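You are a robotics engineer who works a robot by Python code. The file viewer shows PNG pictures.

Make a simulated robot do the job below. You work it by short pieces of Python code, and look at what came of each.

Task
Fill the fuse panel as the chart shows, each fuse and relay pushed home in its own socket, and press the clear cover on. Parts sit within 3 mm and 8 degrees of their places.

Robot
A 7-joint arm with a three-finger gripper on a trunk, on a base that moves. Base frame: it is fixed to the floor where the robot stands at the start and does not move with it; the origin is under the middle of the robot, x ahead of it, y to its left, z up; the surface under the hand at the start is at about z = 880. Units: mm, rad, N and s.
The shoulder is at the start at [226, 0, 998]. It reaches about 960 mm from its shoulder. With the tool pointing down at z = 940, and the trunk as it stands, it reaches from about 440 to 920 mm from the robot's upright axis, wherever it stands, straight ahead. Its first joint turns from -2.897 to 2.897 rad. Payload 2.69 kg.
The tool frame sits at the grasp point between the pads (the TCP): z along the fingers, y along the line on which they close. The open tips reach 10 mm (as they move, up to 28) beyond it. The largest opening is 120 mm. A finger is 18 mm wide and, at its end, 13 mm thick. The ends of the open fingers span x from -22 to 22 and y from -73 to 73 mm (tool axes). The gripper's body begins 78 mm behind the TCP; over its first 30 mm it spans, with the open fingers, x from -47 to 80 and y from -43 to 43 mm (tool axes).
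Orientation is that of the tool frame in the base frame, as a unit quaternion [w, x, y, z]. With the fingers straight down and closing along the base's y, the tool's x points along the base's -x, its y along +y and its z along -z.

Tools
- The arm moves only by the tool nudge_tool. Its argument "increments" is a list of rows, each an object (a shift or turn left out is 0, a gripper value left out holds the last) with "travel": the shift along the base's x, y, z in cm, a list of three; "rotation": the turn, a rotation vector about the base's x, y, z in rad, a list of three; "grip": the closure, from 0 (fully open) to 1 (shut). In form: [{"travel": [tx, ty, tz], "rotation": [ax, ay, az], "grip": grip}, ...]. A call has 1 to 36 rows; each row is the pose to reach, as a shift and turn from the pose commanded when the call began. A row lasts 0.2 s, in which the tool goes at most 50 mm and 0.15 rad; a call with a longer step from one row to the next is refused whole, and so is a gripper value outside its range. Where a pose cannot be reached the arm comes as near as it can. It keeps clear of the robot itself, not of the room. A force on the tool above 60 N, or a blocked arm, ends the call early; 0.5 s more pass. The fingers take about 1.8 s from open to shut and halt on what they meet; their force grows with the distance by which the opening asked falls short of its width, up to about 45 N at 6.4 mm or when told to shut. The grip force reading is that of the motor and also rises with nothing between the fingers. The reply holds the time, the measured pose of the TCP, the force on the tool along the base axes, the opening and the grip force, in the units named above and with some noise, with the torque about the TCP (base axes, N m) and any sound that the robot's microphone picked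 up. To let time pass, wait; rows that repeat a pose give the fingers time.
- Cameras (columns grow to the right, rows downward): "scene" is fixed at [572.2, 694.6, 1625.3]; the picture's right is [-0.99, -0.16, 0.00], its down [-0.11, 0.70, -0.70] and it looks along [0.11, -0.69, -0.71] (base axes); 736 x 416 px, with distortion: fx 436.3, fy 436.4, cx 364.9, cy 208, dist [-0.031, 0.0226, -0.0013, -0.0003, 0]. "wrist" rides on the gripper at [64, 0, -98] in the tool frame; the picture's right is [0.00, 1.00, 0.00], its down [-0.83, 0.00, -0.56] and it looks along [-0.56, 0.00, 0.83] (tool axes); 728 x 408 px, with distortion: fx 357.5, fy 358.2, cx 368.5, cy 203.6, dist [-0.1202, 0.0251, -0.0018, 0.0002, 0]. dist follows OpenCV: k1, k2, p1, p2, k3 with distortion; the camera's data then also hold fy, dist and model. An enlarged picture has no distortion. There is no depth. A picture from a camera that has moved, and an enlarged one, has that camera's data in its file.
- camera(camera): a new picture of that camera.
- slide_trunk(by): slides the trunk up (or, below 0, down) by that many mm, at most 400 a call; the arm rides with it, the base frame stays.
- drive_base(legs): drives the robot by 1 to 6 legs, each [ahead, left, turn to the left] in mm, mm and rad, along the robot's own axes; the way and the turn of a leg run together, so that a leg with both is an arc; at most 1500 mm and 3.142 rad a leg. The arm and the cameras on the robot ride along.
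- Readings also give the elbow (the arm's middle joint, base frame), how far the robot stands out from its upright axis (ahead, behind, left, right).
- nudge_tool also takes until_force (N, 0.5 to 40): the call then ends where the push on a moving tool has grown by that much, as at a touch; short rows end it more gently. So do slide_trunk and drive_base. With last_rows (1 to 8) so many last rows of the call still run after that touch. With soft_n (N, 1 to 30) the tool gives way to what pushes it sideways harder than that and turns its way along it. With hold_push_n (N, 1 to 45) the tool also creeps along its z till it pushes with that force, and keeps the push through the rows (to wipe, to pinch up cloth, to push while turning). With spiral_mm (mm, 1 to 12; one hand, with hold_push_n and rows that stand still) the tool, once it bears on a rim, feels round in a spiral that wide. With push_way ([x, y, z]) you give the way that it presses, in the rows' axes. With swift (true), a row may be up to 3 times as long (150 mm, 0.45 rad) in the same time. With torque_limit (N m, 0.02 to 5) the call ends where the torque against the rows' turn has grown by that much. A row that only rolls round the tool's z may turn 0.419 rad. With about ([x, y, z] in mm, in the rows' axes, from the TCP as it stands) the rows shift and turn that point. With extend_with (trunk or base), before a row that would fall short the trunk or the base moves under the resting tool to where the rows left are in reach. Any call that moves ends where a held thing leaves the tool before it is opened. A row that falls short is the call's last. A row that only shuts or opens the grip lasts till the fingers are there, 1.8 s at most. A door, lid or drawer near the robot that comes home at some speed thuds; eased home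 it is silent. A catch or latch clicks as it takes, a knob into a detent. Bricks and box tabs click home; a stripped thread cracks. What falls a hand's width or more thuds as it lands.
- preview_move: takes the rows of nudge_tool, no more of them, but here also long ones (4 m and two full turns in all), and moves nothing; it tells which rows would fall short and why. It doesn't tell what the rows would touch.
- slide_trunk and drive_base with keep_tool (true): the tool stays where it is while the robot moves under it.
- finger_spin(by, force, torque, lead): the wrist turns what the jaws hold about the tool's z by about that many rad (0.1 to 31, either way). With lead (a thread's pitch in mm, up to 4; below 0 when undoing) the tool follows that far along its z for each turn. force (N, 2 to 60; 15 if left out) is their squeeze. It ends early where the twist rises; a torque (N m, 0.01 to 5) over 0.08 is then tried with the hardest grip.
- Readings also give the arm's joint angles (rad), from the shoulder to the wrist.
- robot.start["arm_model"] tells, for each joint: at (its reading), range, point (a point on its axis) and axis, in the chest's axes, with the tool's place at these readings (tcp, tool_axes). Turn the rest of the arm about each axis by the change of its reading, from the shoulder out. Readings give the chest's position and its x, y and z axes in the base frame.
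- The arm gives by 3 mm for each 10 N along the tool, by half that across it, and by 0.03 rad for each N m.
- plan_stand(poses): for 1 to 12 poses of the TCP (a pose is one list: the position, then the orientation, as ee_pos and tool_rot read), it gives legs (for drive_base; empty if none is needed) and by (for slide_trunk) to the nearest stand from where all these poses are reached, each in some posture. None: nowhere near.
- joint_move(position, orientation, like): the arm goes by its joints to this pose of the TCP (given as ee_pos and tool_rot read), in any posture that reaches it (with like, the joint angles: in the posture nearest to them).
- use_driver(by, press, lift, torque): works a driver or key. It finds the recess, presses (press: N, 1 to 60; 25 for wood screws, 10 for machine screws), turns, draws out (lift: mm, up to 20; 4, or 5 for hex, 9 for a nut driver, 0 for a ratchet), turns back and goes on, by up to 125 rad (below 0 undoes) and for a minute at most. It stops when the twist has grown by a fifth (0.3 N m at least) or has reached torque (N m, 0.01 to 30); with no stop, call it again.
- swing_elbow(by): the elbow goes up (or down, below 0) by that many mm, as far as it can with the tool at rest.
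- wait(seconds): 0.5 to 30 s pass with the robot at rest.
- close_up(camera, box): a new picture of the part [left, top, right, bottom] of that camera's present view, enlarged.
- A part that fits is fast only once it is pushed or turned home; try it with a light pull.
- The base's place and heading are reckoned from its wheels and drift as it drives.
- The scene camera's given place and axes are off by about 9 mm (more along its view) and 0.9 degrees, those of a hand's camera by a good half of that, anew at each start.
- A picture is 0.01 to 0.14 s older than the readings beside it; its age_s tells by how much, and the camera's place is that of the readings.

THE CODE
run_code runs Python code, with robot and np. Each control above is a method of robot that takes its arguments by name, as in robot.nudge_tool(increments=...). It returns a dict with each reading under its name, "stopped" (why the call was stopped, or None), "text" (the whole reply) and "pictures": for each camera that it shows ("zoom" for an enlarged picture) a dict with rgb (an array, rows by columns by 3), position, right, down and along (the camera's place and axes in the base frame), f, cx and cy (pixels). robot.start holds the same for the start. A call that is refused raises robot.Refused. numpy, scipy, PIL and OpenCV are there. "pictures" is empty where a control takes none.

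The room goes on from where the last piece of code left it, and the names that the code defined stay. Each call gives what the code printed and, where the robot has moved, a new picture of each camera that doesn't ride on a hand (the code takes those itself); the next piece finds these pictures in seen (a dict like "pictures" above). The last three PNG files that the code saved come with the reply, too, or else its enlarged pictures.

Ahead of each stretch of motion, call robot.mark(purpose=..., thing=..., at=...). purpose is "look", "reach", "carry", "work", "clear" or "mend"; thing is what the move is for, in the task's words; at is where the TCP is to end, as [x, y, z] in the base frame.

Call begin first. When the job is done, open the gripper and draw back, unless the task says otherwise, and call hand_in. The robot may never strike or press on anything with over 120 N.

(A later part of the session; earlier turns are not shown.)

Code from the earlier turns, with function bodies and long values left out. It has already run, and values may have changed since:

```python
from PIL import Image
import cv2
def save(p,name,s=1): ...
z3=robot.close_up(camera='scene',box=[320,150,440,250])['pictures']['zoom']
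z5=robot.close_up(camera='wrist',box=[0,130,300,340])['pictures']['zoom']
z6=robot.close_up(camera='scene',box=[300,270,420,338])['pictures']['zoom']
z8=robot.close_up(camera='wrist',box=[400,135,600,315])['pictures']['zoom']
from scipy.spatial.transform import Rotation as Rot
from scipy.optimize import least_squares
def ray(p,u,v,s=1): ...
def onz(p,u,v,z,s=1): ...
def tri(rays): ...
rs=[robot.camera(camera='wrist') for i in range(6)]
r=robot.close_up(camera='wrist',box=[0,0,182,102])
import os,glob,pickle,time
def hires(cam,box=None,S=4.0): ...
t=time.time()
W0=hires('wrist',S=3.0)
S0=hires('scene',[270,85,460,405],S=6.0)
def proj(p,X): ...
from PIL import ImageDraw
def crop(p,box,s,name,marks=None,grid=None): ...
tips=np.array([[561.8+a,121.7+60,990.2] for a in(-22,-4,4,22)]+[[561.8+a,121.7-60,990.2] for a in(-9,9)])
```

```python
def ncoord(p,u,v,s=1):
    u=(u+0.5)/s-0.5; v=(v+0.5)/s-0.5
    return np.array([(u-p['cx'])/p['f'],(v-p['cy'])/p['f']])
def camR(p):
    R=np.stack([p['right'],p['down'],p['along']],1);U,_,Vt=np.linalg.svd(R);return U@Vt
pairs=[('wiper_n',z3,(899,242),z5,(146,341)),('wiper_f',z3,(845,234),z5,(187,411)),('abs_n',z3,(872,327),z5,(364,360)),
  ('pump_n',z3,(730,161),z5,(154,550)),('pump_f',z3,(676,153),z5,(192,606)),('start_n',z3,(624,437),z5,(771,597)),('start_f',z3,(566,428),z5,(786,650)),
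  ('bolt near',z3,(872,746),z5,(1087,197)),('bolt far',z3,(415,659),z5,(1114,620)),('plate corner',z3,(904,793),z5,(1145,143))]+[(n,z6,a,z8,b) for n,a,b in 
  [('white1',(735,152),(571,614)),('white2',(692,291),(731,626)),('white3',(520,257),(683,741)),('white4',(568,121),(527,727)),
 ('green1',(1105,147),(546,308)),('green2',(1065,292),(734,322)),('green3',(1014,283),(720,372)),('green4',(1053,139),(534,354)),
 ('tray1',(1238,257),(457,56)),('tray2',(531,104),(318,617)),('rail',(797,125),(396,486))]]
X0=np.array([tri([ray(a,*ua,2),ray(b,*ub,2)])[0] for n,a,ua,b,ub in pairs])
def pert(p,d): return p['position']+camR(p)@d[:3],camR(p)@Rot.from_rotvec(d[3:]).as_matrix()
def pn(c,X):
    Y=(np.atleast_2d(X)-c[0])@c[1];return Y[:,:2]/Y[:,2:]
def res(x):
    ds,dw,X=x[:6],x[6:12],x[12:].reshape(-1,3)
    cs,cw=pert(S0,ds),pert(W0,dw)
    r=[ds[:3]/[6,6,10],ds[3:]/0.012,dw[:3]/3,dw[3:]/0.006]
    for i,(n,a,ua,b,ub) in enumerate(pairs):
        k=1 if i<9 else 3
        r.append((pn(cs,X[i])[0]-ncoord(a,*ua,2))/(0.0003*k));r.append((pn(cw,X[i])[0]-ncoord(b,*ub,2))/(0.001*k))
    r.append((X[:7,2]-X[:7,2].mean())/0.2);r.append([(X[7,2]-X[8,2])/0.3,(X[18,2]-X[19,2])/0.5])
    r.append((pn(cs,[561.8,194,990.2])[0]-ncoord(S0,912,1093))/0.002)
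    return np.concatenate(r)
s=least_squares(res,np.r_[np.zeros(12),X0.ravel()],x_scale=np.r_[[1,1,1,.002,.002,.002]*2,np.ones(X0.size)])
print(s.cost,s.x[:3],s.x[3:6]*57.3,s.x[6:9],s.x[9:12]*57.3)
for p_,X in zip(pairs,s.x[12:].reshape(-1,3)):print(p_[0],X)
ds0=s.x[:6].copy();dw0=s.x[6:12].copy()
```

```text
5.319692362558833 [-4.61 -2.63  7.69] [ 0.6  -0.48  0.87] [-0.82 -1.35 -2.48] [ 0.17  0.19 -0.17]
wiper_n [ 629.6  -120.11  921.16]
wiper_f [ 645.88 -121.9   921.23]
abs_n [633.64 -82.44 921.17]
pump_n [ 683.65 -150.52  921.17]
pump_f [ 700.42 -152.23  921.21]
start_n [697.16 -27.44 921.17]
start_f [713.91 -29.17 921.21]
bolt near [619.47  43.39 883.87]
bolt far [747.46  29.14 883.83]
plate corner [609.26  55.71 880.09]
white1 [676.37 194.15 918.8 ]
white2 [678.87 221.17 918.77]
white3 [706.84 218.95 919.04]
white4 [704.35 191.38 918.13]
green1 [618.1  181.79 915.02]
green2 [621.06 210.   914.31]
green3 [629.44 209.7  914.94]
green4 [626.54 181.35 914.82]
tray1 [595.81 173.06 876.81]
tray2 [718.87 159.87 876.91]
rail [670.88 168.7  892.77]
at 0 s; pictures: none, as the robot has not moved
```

```python
R0=Rot.from_quat([0,1,0,0])  # scipy xyzw: fingers down
def q2R(q): return Rot.from_quat([q[1],q[2],q[3],q[0]])
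def Ryaw(deg): return Rot.from_euler('z',deg,degrees=True)*R0
st=dict(robot.start); cur_grip=0.0; LOG=[]
def upd(r):
    global st
    st=r;LOG.append({k:v for k,v in r.items() if k!='pictures'})
    return r
def show(r=None):
    r=r or st
    e=(q2R(r['tool_rot'])*R0.inv()).as_euler('ZYX',degrees=True)
    print('t',r['time'],'pos',r['ee_pos'],'yaw/tilt',e,'F',r['ft_force'],'T',r['wrist_torque'],'w',r['grip_width'],'ff',r['finger_force'],'stopped',r['stopped'])
def path_rows(pts,Rt=None,grip=None,v=170.,w=0.55,blend=25.,rot_span=(0,1),grip_span=(0,1),nmin=3,p0=None,Rs=None):
    p0=np.array(st['ee_pos'],float) if p0 is None else np.array(p0,float)
    Rs=q2R(st['tool_rot']) if Rs is None else Rs
    P=[p0]+[np.array(p,float) for p in pts]
    dense=[P[0]]
    for i in range(1,len(P)-1):
        a,b,c=P[i-1],P[i],P[i+1]
        la,lc=np.linalg.norm(a-b),np.linalg.norm(c-b)
        ra=min(blend,la*(0.5 if i>1 else 0.9));rc=min(blend,lc*(0.5 if i<len(P)-2 else 0.9))
        A=b+(a-b)/la*ra;C=b+(c-b)/lc*rc
        for t in np.linspace(0,1,12): dense.append((1-t)**2*A+2*t*(1-t)*b+t*t*C)
    dense.append(P[-1]);dense=np.array(dense)
    s=np.r_[0,np.cumsum(np.linalg.norm(np.diff(dense,axis=0),axis=1)+1e-9)];L=s[-1]
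    rv=np.zeros(3) if Rt is None else (Rt*Rs.inv()).as_rotvec()
    n=max(nmin,int(np.ceil(L*1.4/v/0.2)))
    sm=lambda x:np.clip(x,0,1)
    while True:
        t=np.arange(1,n+1)/n;u=0.25*t+0.75*(1-np.cos(np.pi*t))/2
        ur=sm((u-rot_span[0])/(rot_span[1]-rot_span[0]))
        if np.max(np.diff(np.r_[0,ur]))*np.linalg.norm(rv)<=min(0.145,w*0.2*1.25) or n>=36: break
        n+=1
    ug=sm((u-grip_span[0])/(grip_span[1]-grip_span[0]))
    rows=[]
    for k in range(n):
        p=np.array([np.interp(u[k]*L,s,dense[:,j]) for j in range(3)])
        row=dict(travel=((p-p0)/10).tolist(),rotation=(rv*ur[k]).tolist())
        if grip is not None: row['grip']=float(cur_grip+(grip-cur_grip)*ug[k])
        rows.append(row)
    return rows
def go(pts,Rt=None,grip=None,kw={},**k):
    global cur_grip
    rows=path_rows(pts,Rt,grip,**k)
    r=upd(robot.nudge_tool(increments=rows,**kw))
    if grip is not None: cur_grip=grip
    show(r);return r
tgt=[691.6,206.4,982]
rows=path_rows([tgt],Ryaw(-5.5),1-46/120)
print(len(rows),robot.preview_move(increments=rows)['text'])
robot.mark(purpose='reach',thing='white START relay',at=[691.6,206.4,925])
r=go([tgt],Ryaw(-5.5),1-46/120)
print(r['text'],r['pictures'].keys())
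W1=hires('wrist',[60,20,668,300],S=3.0);W1['st']=LOG[-1];W0['st']={k:v for k,v in robot.start.items() if k!='pictures'}
save(W1,'a.png',0.75)
```

```text
7 every row is in reach
t 2.0 pos [691.3, 206.7, 981.0] yaw/tilt [-5.5   0.01  0.11] F [-0.6, 0.2, 0.6] T [0.01, 0.01, -0.01] w 45.5 ff 0.1 stopped None
time: 2.0
ee_pos: [691.3, 206.7, 981.0]
tool_rot: [0.0, 0.048, 0.999, 0.001]
ft_force: [-0.6, 0.2, 0.6]
wrist_torque: [0.01, 0.01, -0.01]
grip_width: 45.5
finger_force: 0.1
joint angles: [-1.26, 1.868, 1.286, 1.592, 1.258, 1.838, 2.822]
elbow: [361.3, 313.7, 1113.7]
joints allow a turn about the tool's z of: [0.175, -1.745]
trunk travel left (down, up): [-575.0, 38.0]
robot x, y, heading: [-0.2, -0.1, 0.003]
stands out: [739.0, 306.0, 383.0, 306.0]
chest position: [126.0, 0.8, 996.9]
chest axes: [[1.0, 0.0, 0.0], [0.0, 1.0, 0.0001], [0.0, -0.0001, 1.0]] dict_keys([])
at 2 s; pictures: scene, a.png
```

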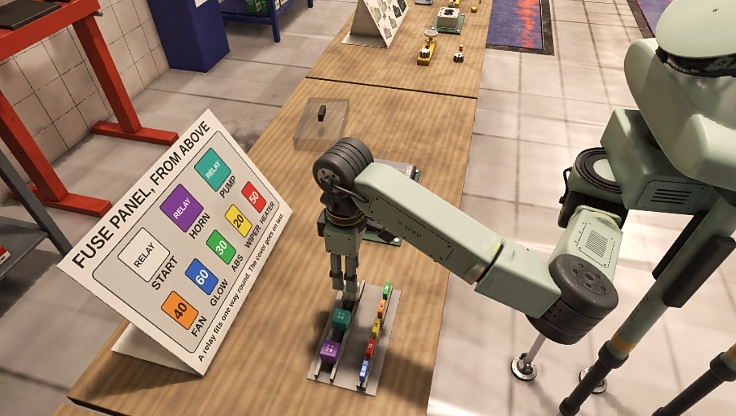

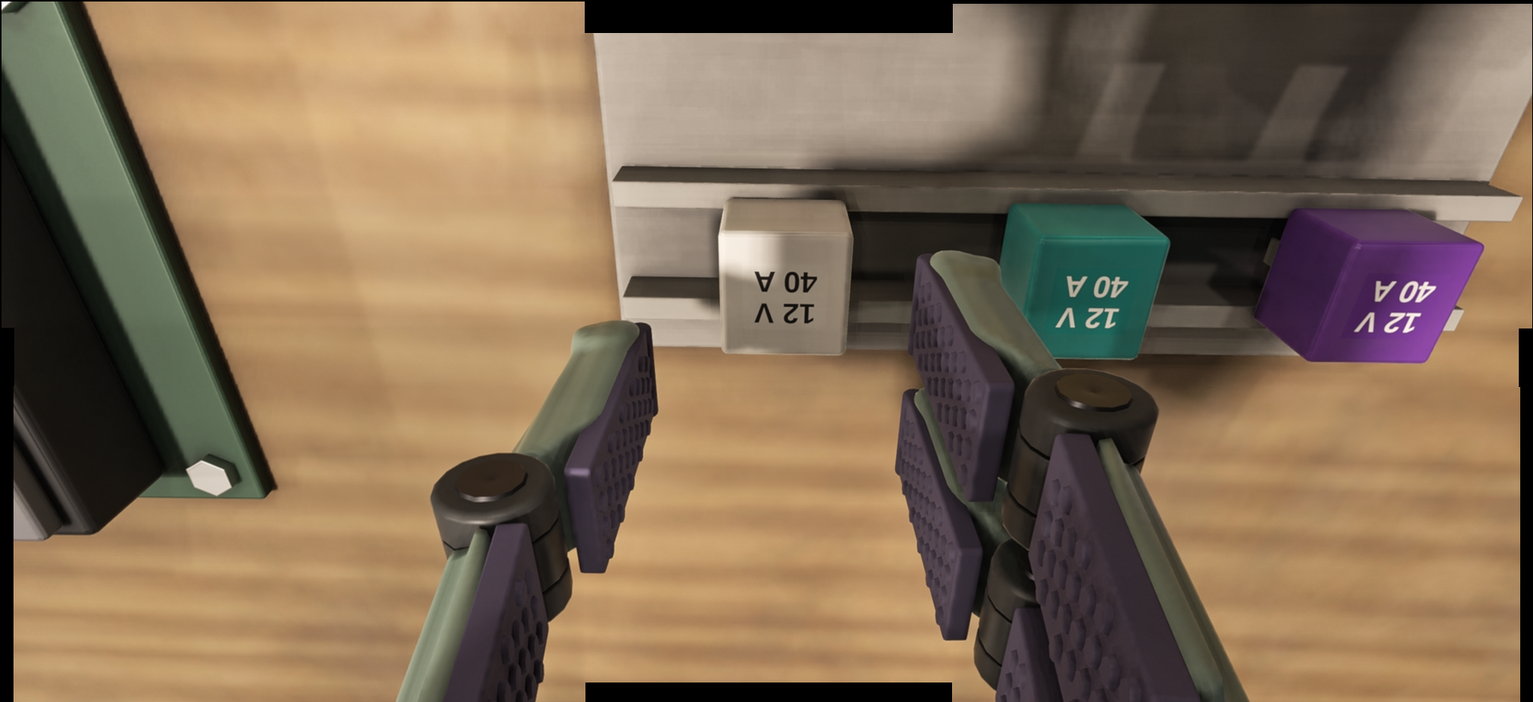

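```python
z=robot.close_up(camera='wrist',box=[470,80,660,190])['pictures']['zoom']
g=(255*(z['rgb']/255.)**0.55).astype(np.uint8);Image.fromarray(g).resize((1456,816),Image.BICUBIC).save('a.png')
S1=hires('scene',[300,225,410,398],S=6.0);S1['st']=LOG[-1]
g=(255*(S1['rgb']/255.)**0.6).astype(np.uint8);Image.fromarray(g).resize((int(g.shape[1]*1.4),int(g.shape[0]*1.4)),Image.BICUBIC).save('b.png')
def prev(poses):
    p0=np.array(st['ee_pos']);Rs=q2R(st['tool_rot'])
    rows=[dict(travel=((np.array(p)-p0)/10).tolist(),rotation=(Ryaw(y)*Rs.inv()).as_rotvec().tolist()) for p,y in poses]
    print(robot.preview_move(increments=rows)['text'])
prev([((691,206,925),-5.5),((691,206,1000),-5.5),((705,-28,1000),-6.2),((705,-28,950),-6.2),((705,-28,1000),-6.2),((697,265,1000),-5.5),((697,265,925),-5.5),((697,265,1000),-5.5),((692,-151,1000),-6.2),((692,-151,950),-6.2),((692,-151,1000),-6.2),((703,325,1000),-5.5),((703,325,925),-5.5)])
```

```text
would fall short: row 12, 13 (row 12: joint 6, 7 at its end (1 is at the shoulder); short by 44.0 mm and 0.0 rad; another posture of the arm reaches the last pose; with extend_with the robot looks for a place from which the rows are in reach)
at 2 s; pictures: scene, a.png, b.png
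```

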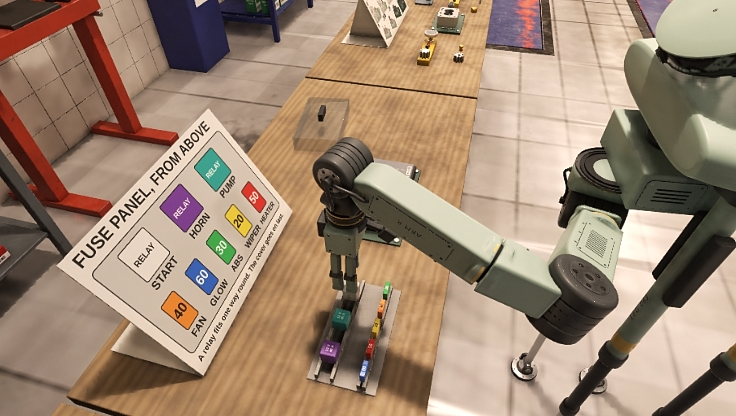

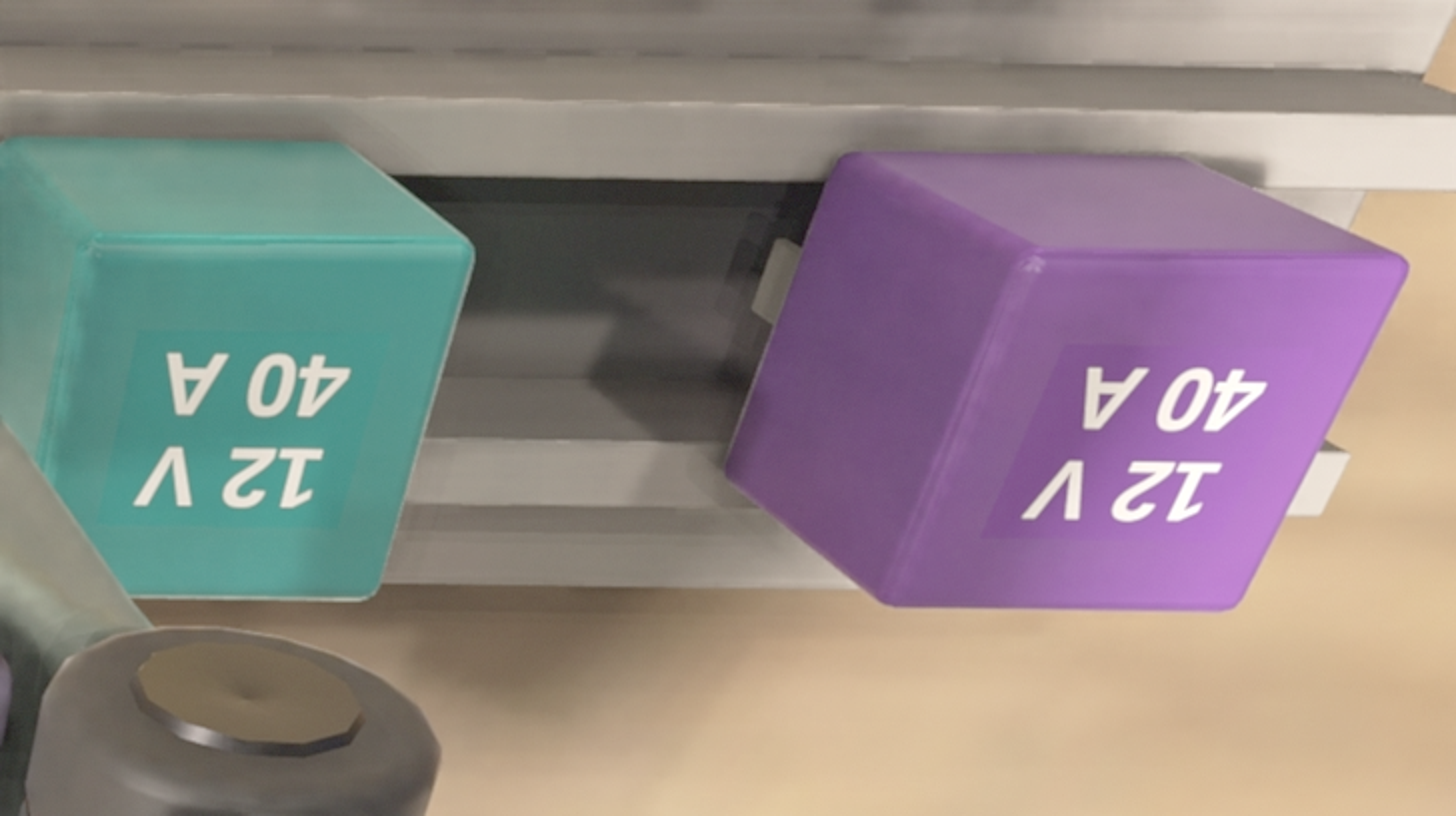

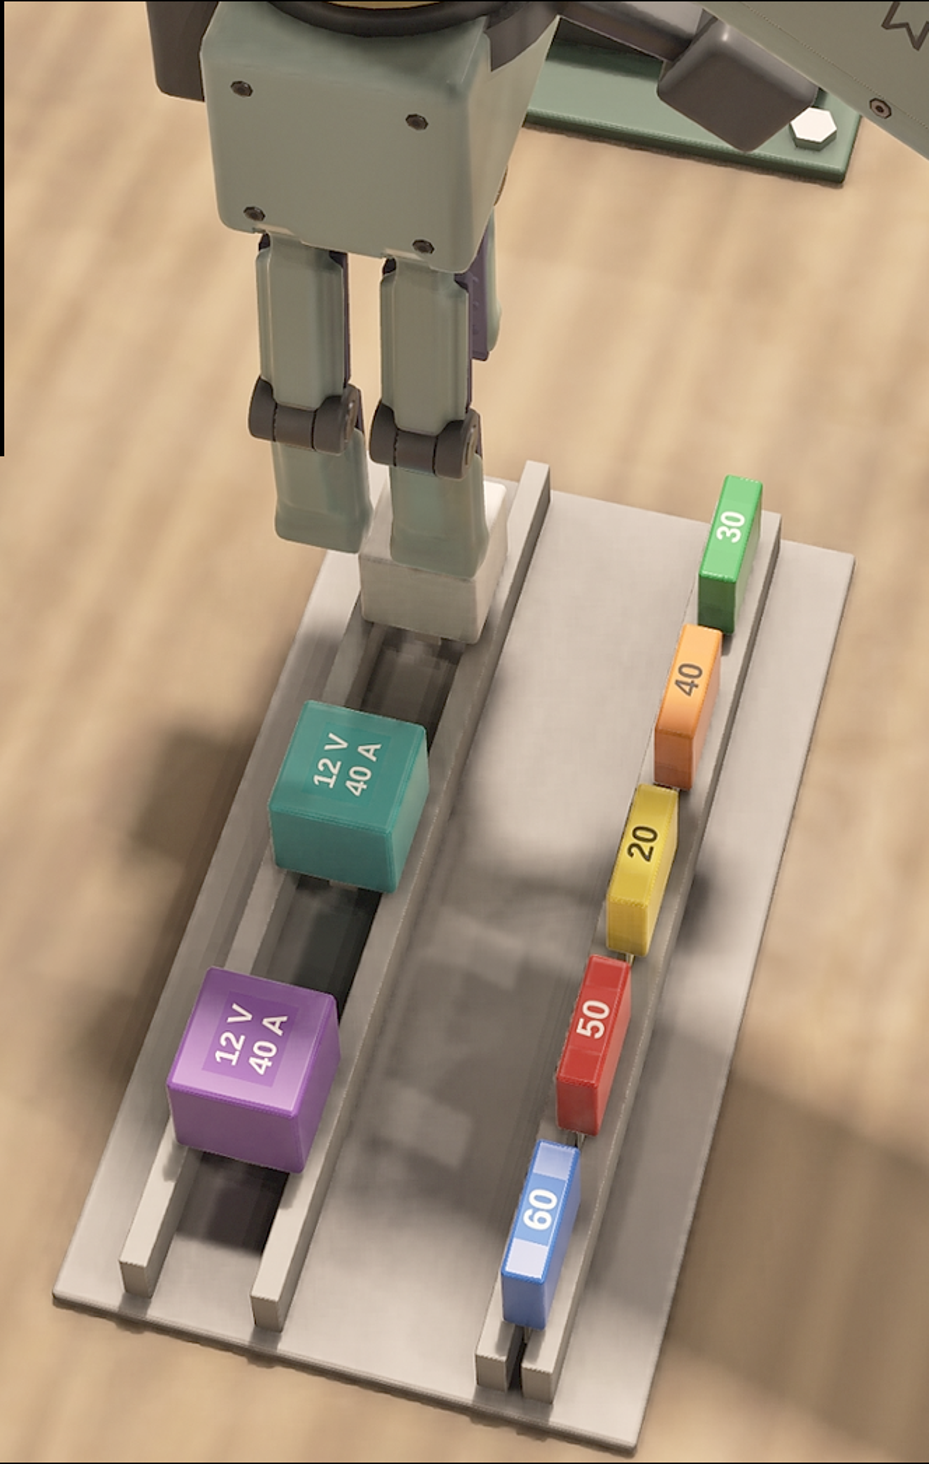

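```python
def avgzoom(cam,box,n=5):
    zs=[robot.close_up(camera=cam,box=box)['pictures']['zoom'] for i in range(n)]
    z=dict(zs[0]);z['rgb']=np.mean([q['rgb'].astype(float) for q in zs],0);return z
z=avgzoom('scene',[290,292,410,372],3)
print(z['f']/436.3)
zz=avgzoom('scene',[300,294,380,339],4);zz2=avgzoom('scene',[290,345,370,390],4)
print(zz['f']/436.3)
def gam(a,g=0.5): return (255*np.clip(a/255.,0,1)**g).astype(np.uint8)
Image.fromarray(gam(np.clip(zz['rgb']*1.5,0,255),0.6)).resize((1472,832),Image.BICUBIC).save('a.png')
Image.fromarray(gam(np.clip(zz2['rgb']*1.5,0,255),0.6)).resize((1472,832),Image.BICUBIC).save('b.png')
```

```text
5.146458858583544
9.160669264267705
at 2 s; pictures: a.png, b.png
```

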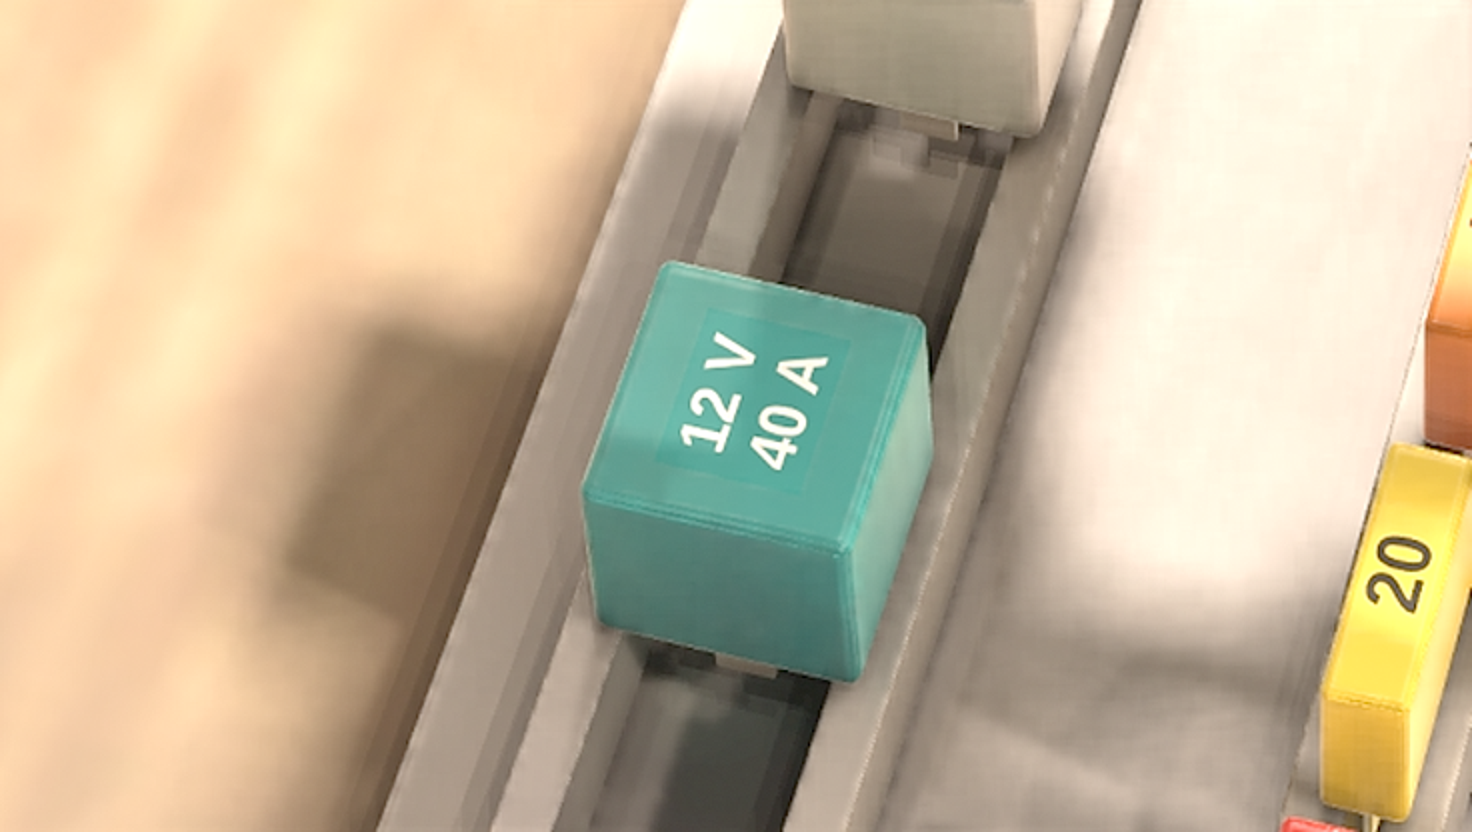

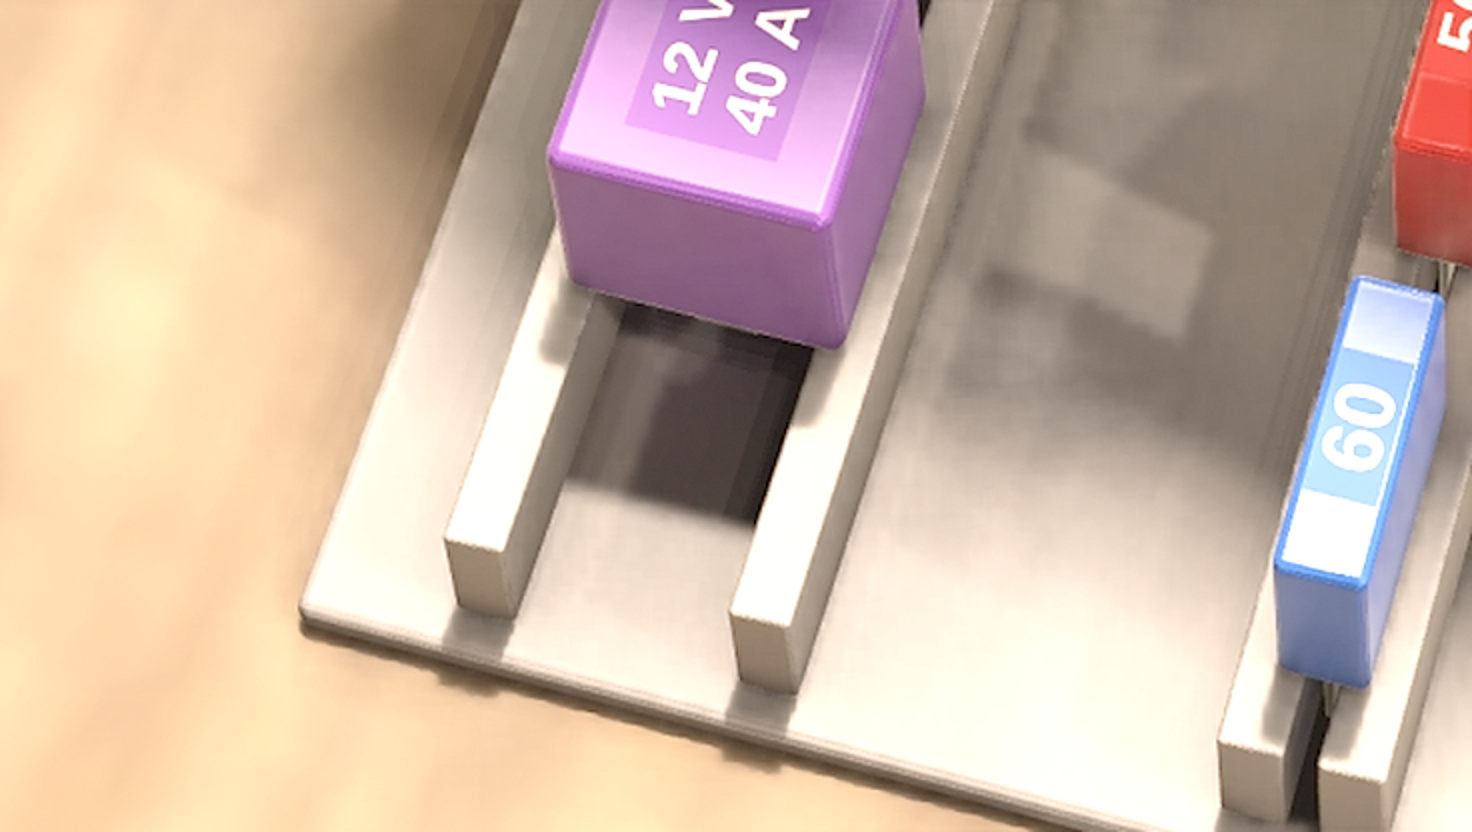

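```python
CAL={'scene':ds0.copy(),'wrist':dw0.copy()}
def cam_of(p):
    d=CAL[p['cam']]+p.get('dv',0);return pert(p,d)
def pj(p,X,c=None):
    c=c or cam_of(p);return pn(c,X)*p['f']+[p['cx'],p['cy']]
def rayc(p,uv,c=None):
    c=c or cam_of(p);uv=np.atleast_2d(uv)
    d=np.c_[(uv-[p['cx'],p['cy']])/p['f'],np.ones(len(uv))]@c[1].T
    return c[0],d/np.linalg.norm(d,axis=1,keepdims=True)
def backz(p,uv,z):
    o,d=rayc(p,uv);return o+d*((z-o[2])/d[:,2])[:,None]
def Rz(deg): return Rot.from_euler('z',deg,degrees=True).as_matrix()
def ortho(p,c,yaw,hx,hy,res=0.1):
    # rows: local +x up, columns: local +y to the left (as seen from the robot)
    a=np.arange(hx,-hx-1e-6,-res);b=np.arange(hy,-hy-1e-6,-res)
    A,B=np.meshgrid(a,b,indexing='ij')
    X=np.stack([A,B,0*A],-1).reshape(-1,3)@Rz(yaw).T+c
    uv=pj(p,X).reshape(*A.shape,2).astype(np.float32)
    return cv2.remap(p['rgb'],uv[...,0],uv[...,1],cv2.INTER_CUBIC)
c=np.array([672,-86,921.2])
o1=ortho(S0,c,-6.2,70,110,0.15);o2=ortho(W0,c,-6.2,70,110,0.15)
Image.fromarray(o1).save('a.png');Image.fromarray(o2).save('b.png')
for V in (W0,W1):
    Rt=q2R(V['st']['tool_rot']).as_matrix();print(Rt.T@(V['position']-V['st']['ee_pos']),np.round(Rt.T@camR(V),4).tolist())
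```

```text
[ 64.4  -0.5 -98.4] [[0.0035, -0.8292, -0.5589], [1.0, 0.0028, 0.0021], [-0.0002, -0.5589, 0.8292]]
[ 62.57  -1.11 -99.7 ] [[0.0032, -0.8314, -0.5557], [1.0, 0.0027, 0.0018], [-0.0, -0.5557, 0.8314]]
at 2 s; pictures: a.png, b.png
```

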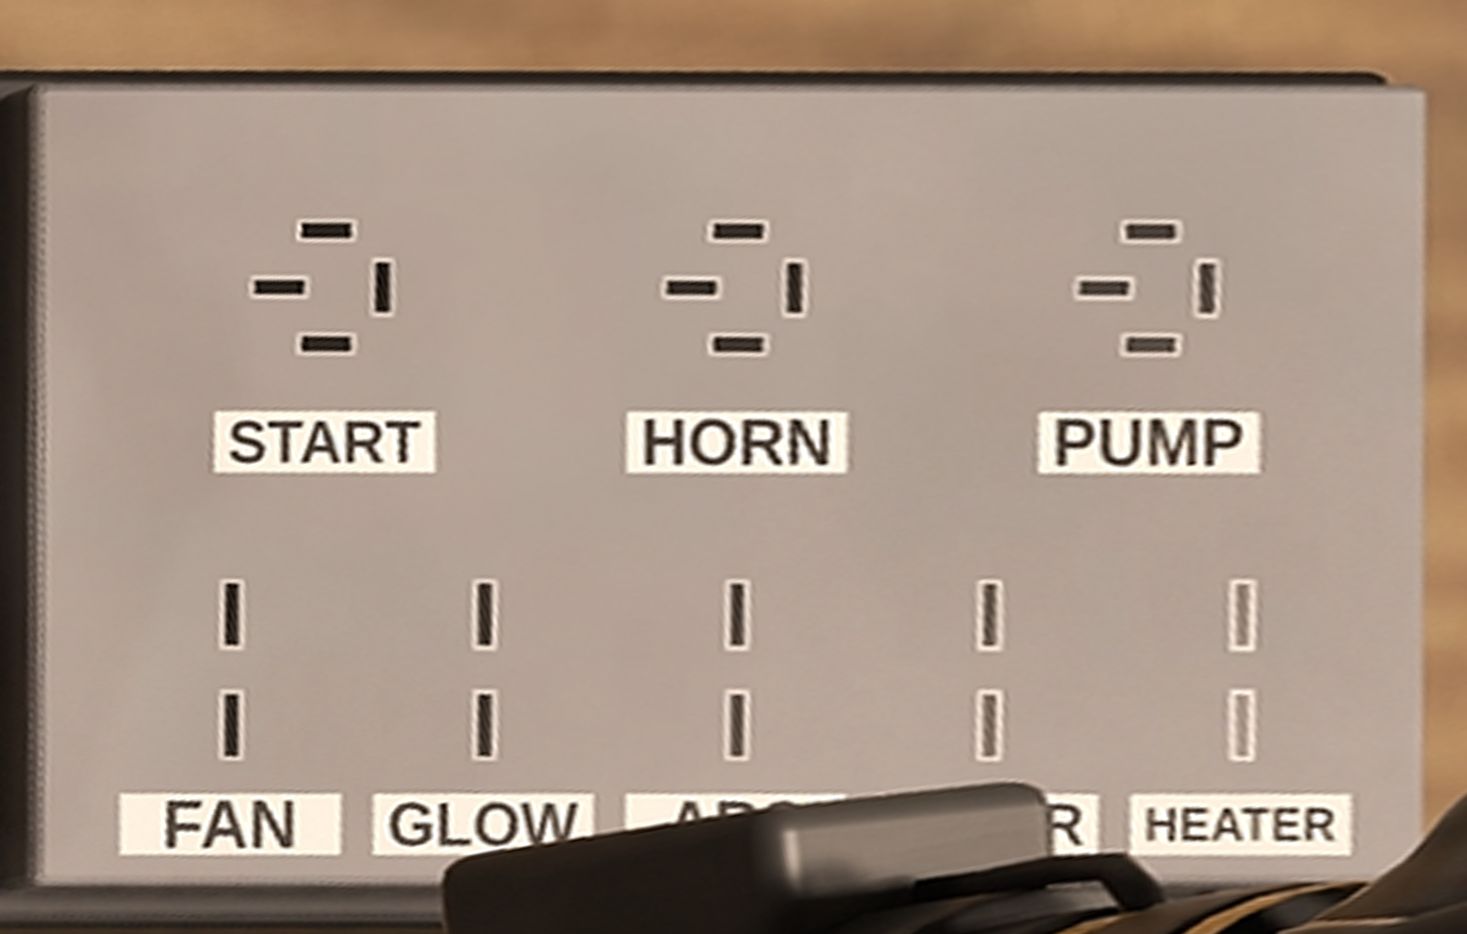

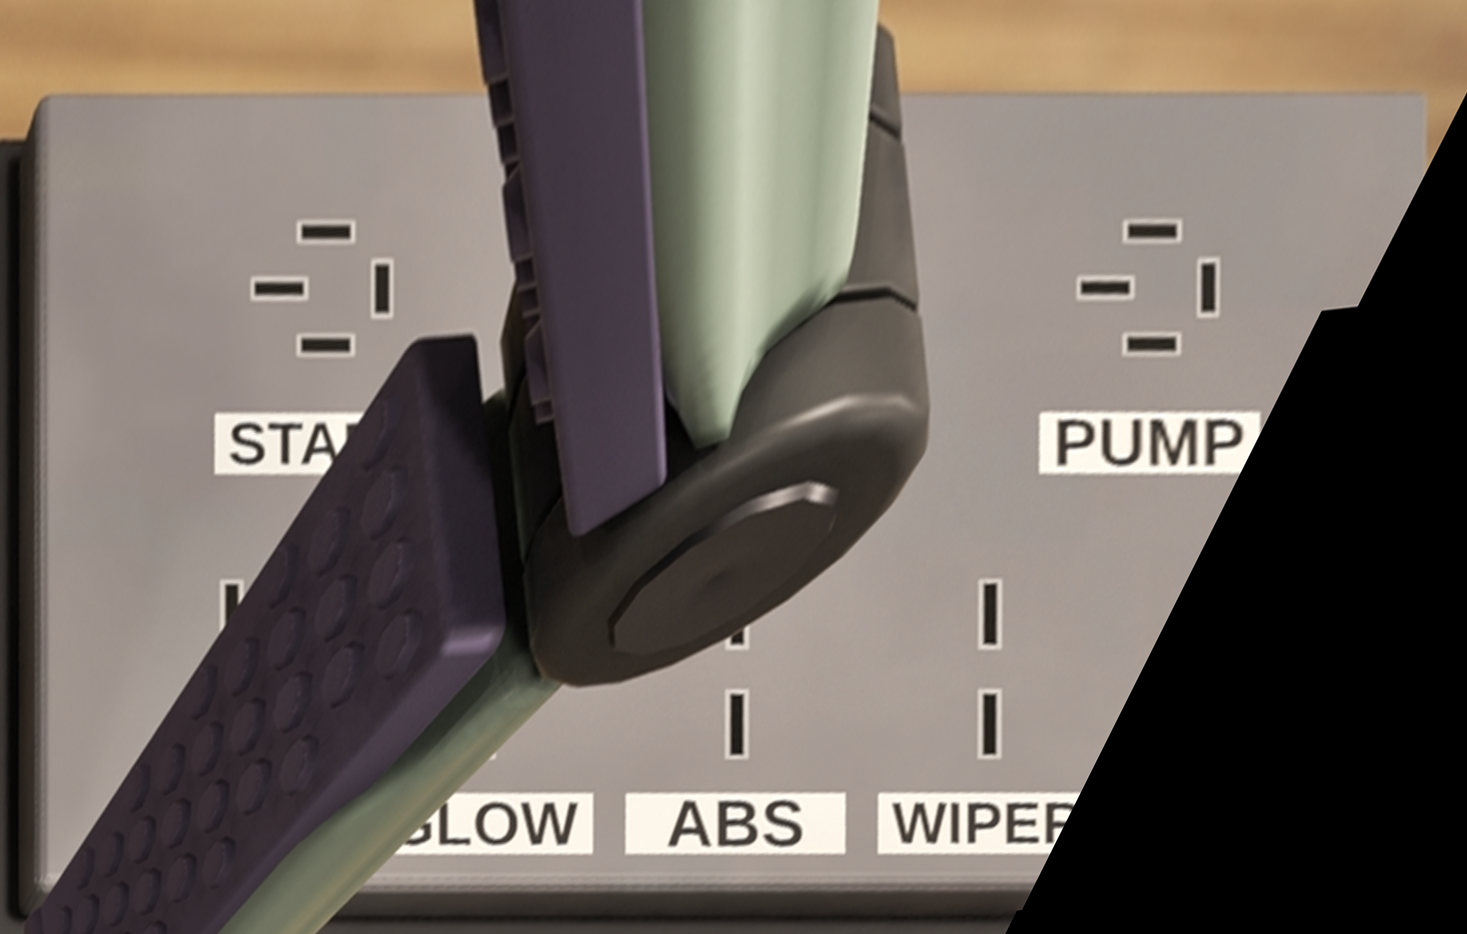

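```python
print(W1['position'],np.round(W1['along'],4).tolist())
for i in range(2):
    r=upd(robot.wait(seconds=0.5));show(r);print(r['tool_rot'],r['joint angles'],r['chest position'])
    V=robot.camera(camera='wrist')['pictures']['wrist']
    Rt=q2R(r['tool_rot']).as_matrix();print(V['position'],np.round(V['along'],4).tolist(),Rt.T@(V['position']-r['ee_pos']),np.round(Rt.T@camR(V),4).tolist())
    print(cv2.phaseCorrelate(V['rgb'][20:150,200:600].mean(2),W1['base']['rgb'][20:150,200:600].mean(2)))
```

```text
[ 628.9  211.4 1080.7] [0.5534, -0.0498, -0.8314]
t 2.5 pos [690.8, 206.1, 982.2] yaw/tilt [-5.39  0.    0.  ] F [0.0, 0.0, 0.2] T [0.03, 0.03, -0.01] w 46.1 ff 0.0 stopped None
[0.0, 0.047, 0.999, 0.0] [-1.26, 1.869, 1.285, 1.59, 1.257, 1.84, 2.822] [126.0, 0.9, 996.9]
[ 628.3  212.1 1079.5] [0.5536, -0.0513, -0.8312] [ 62.79   0.11 -97.3 ] [[0.0023, -0.8312, -0.556], [1.0, 0.0021, 0.0009], [0.0004, -0.556, 0.8312]]
((0.21357160792101126, 0.41435957053107586), 0.956293000550936)
t 3.0 pos [690.8, 206.1, 982.2] yaw/tilt [-5.39  0.    0.  ] F [0.6, 0.9, -0.7] T [-0.01, 0.04, 0.0] w 46.1 ff 0.2 stopped None
[0.0, 0.047, 0.999, 0.0] [-1.26, 1.869, 1.285, 1.59, 1.257, 1.84, 2.822] [126.0, 0.9, 996.9]
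[ 628.3  212.1 1079.5] [0.5536, -0.0512, -0.8312] [ 62.79   0.11 -97.3 ] [[0.0022, -0.8312, -0.5559], [1.0, 0.002, 0.001], [0.0003, -0.5559, 0.8312]]
((0.19522810519660538, 0.3762852806691086), 0.9487792831802522)
at 3 s; pictures: scene
```

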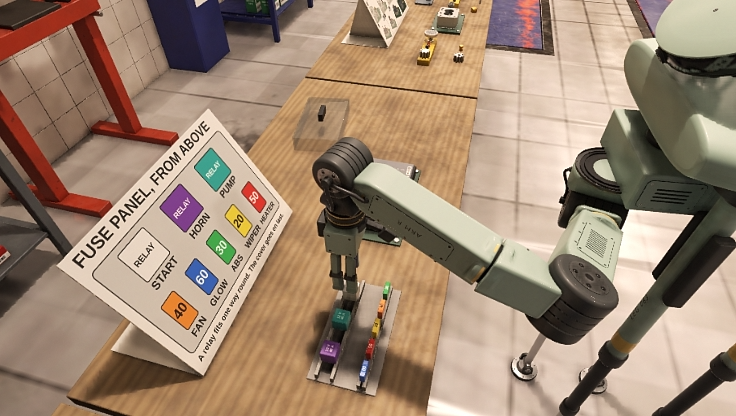

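```python
robot.mark(purpose='reach',thing='white START relay',at=[691.6,206.4,925])
cmd=dict(p=np.array([691.6,206.4,982.]),R=Ryaw(-5.5))
def gc(pts,yaw=None,grip=None,kw={},Rt=None,**k):
    # move relative to the tracked commanded pose
    if yaw is not None: Rt=Ryaw(yaw)
    r=go(pts,Rt,grip,kw=kw,p0=cmd['p'],Rs=cmd['R'],**k)
    cmd['p']=np.array(pts[-1],float)
    if Rt is not None: cmd['R']=Rt
    return r
r=gc([[691.6,206.4,968]],84.5,1-42/120,w=0.7)
print(r['joint angles'])
def snap(box=None,S=3.0):
    V=hires('wrist',box,S);V['st']=LOG[-1];V['cmd']=dict(cmd);return V
W1['cmd']=dict(p=np.array([691.6,206.4,982.]),R=Ryaw(-5.5));W0['cmd']=dict(p=np.array([561.8,121.7,1000.2]),R=Ryaw(0))
W2=snap([60,20,668,380]);save(W2,'a.png',0.75)
```

```text
t 6.7 pos [689.8, 207.1, 967.7] yaw/tilt [84.41 -0.16  0.01] F [-0.6, 0.4, 0.6] T [-0.02, 0.03, -0.01] w 43.0 ff 0.0 stopped None
[-1.297, 1.97, 1.41, 1.62, 1.164, 1.698, 1.288]
at 7 s; pictures: scene, a.png
```

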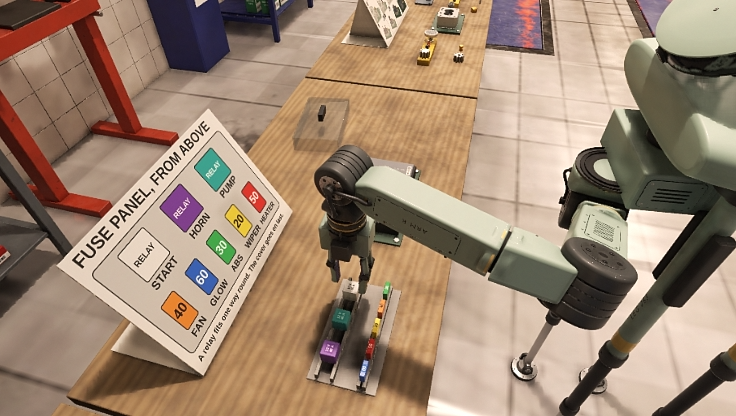

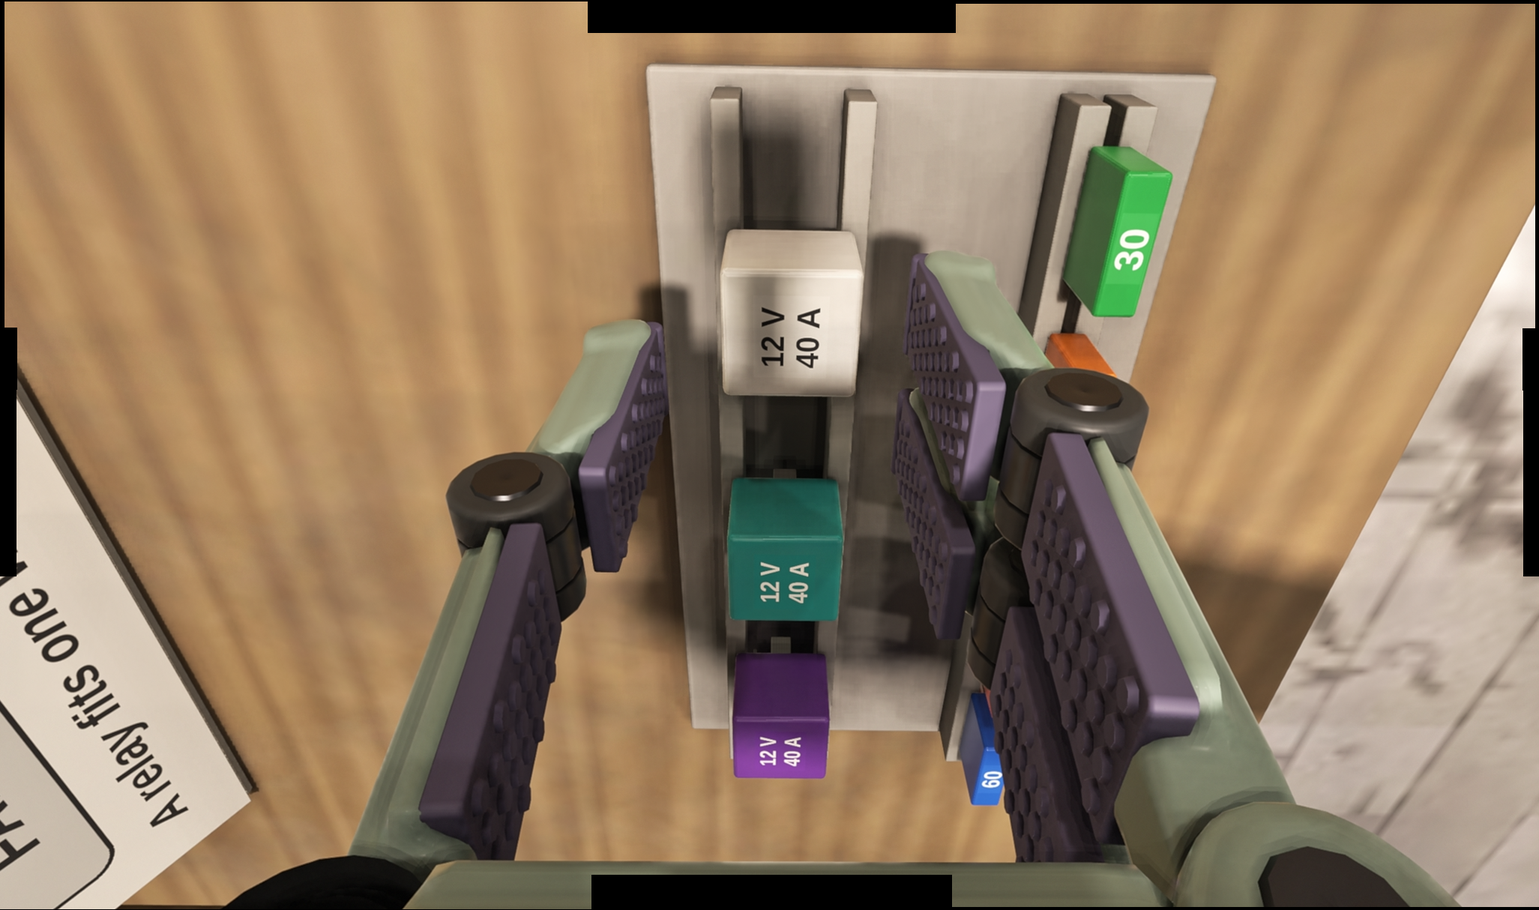

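```python
zz=avgzoom('wrist',[330,268,410,313],6)
Image.fromarray(gam(np.clip(zz['rgb']*2.0,0,255),0.7)).resize((1456,816),Image.BICUBIC).save('a.png')
zz=avgzoom('wrist',[330,200,410,245],6)
Image.fromarray(gam(np.clip(zz['rgb']*2.0,0,255),0.7)).resize((1456,816),Image.BICUBIC).save('b.png')
S2=hires('scene',[300,235,410,398],S=6.0);S2['st']=LOG[-1];save(S2,'c.png',1.3)
```

```text
at 7 s; pictures: a.png, b.png, c.png
```

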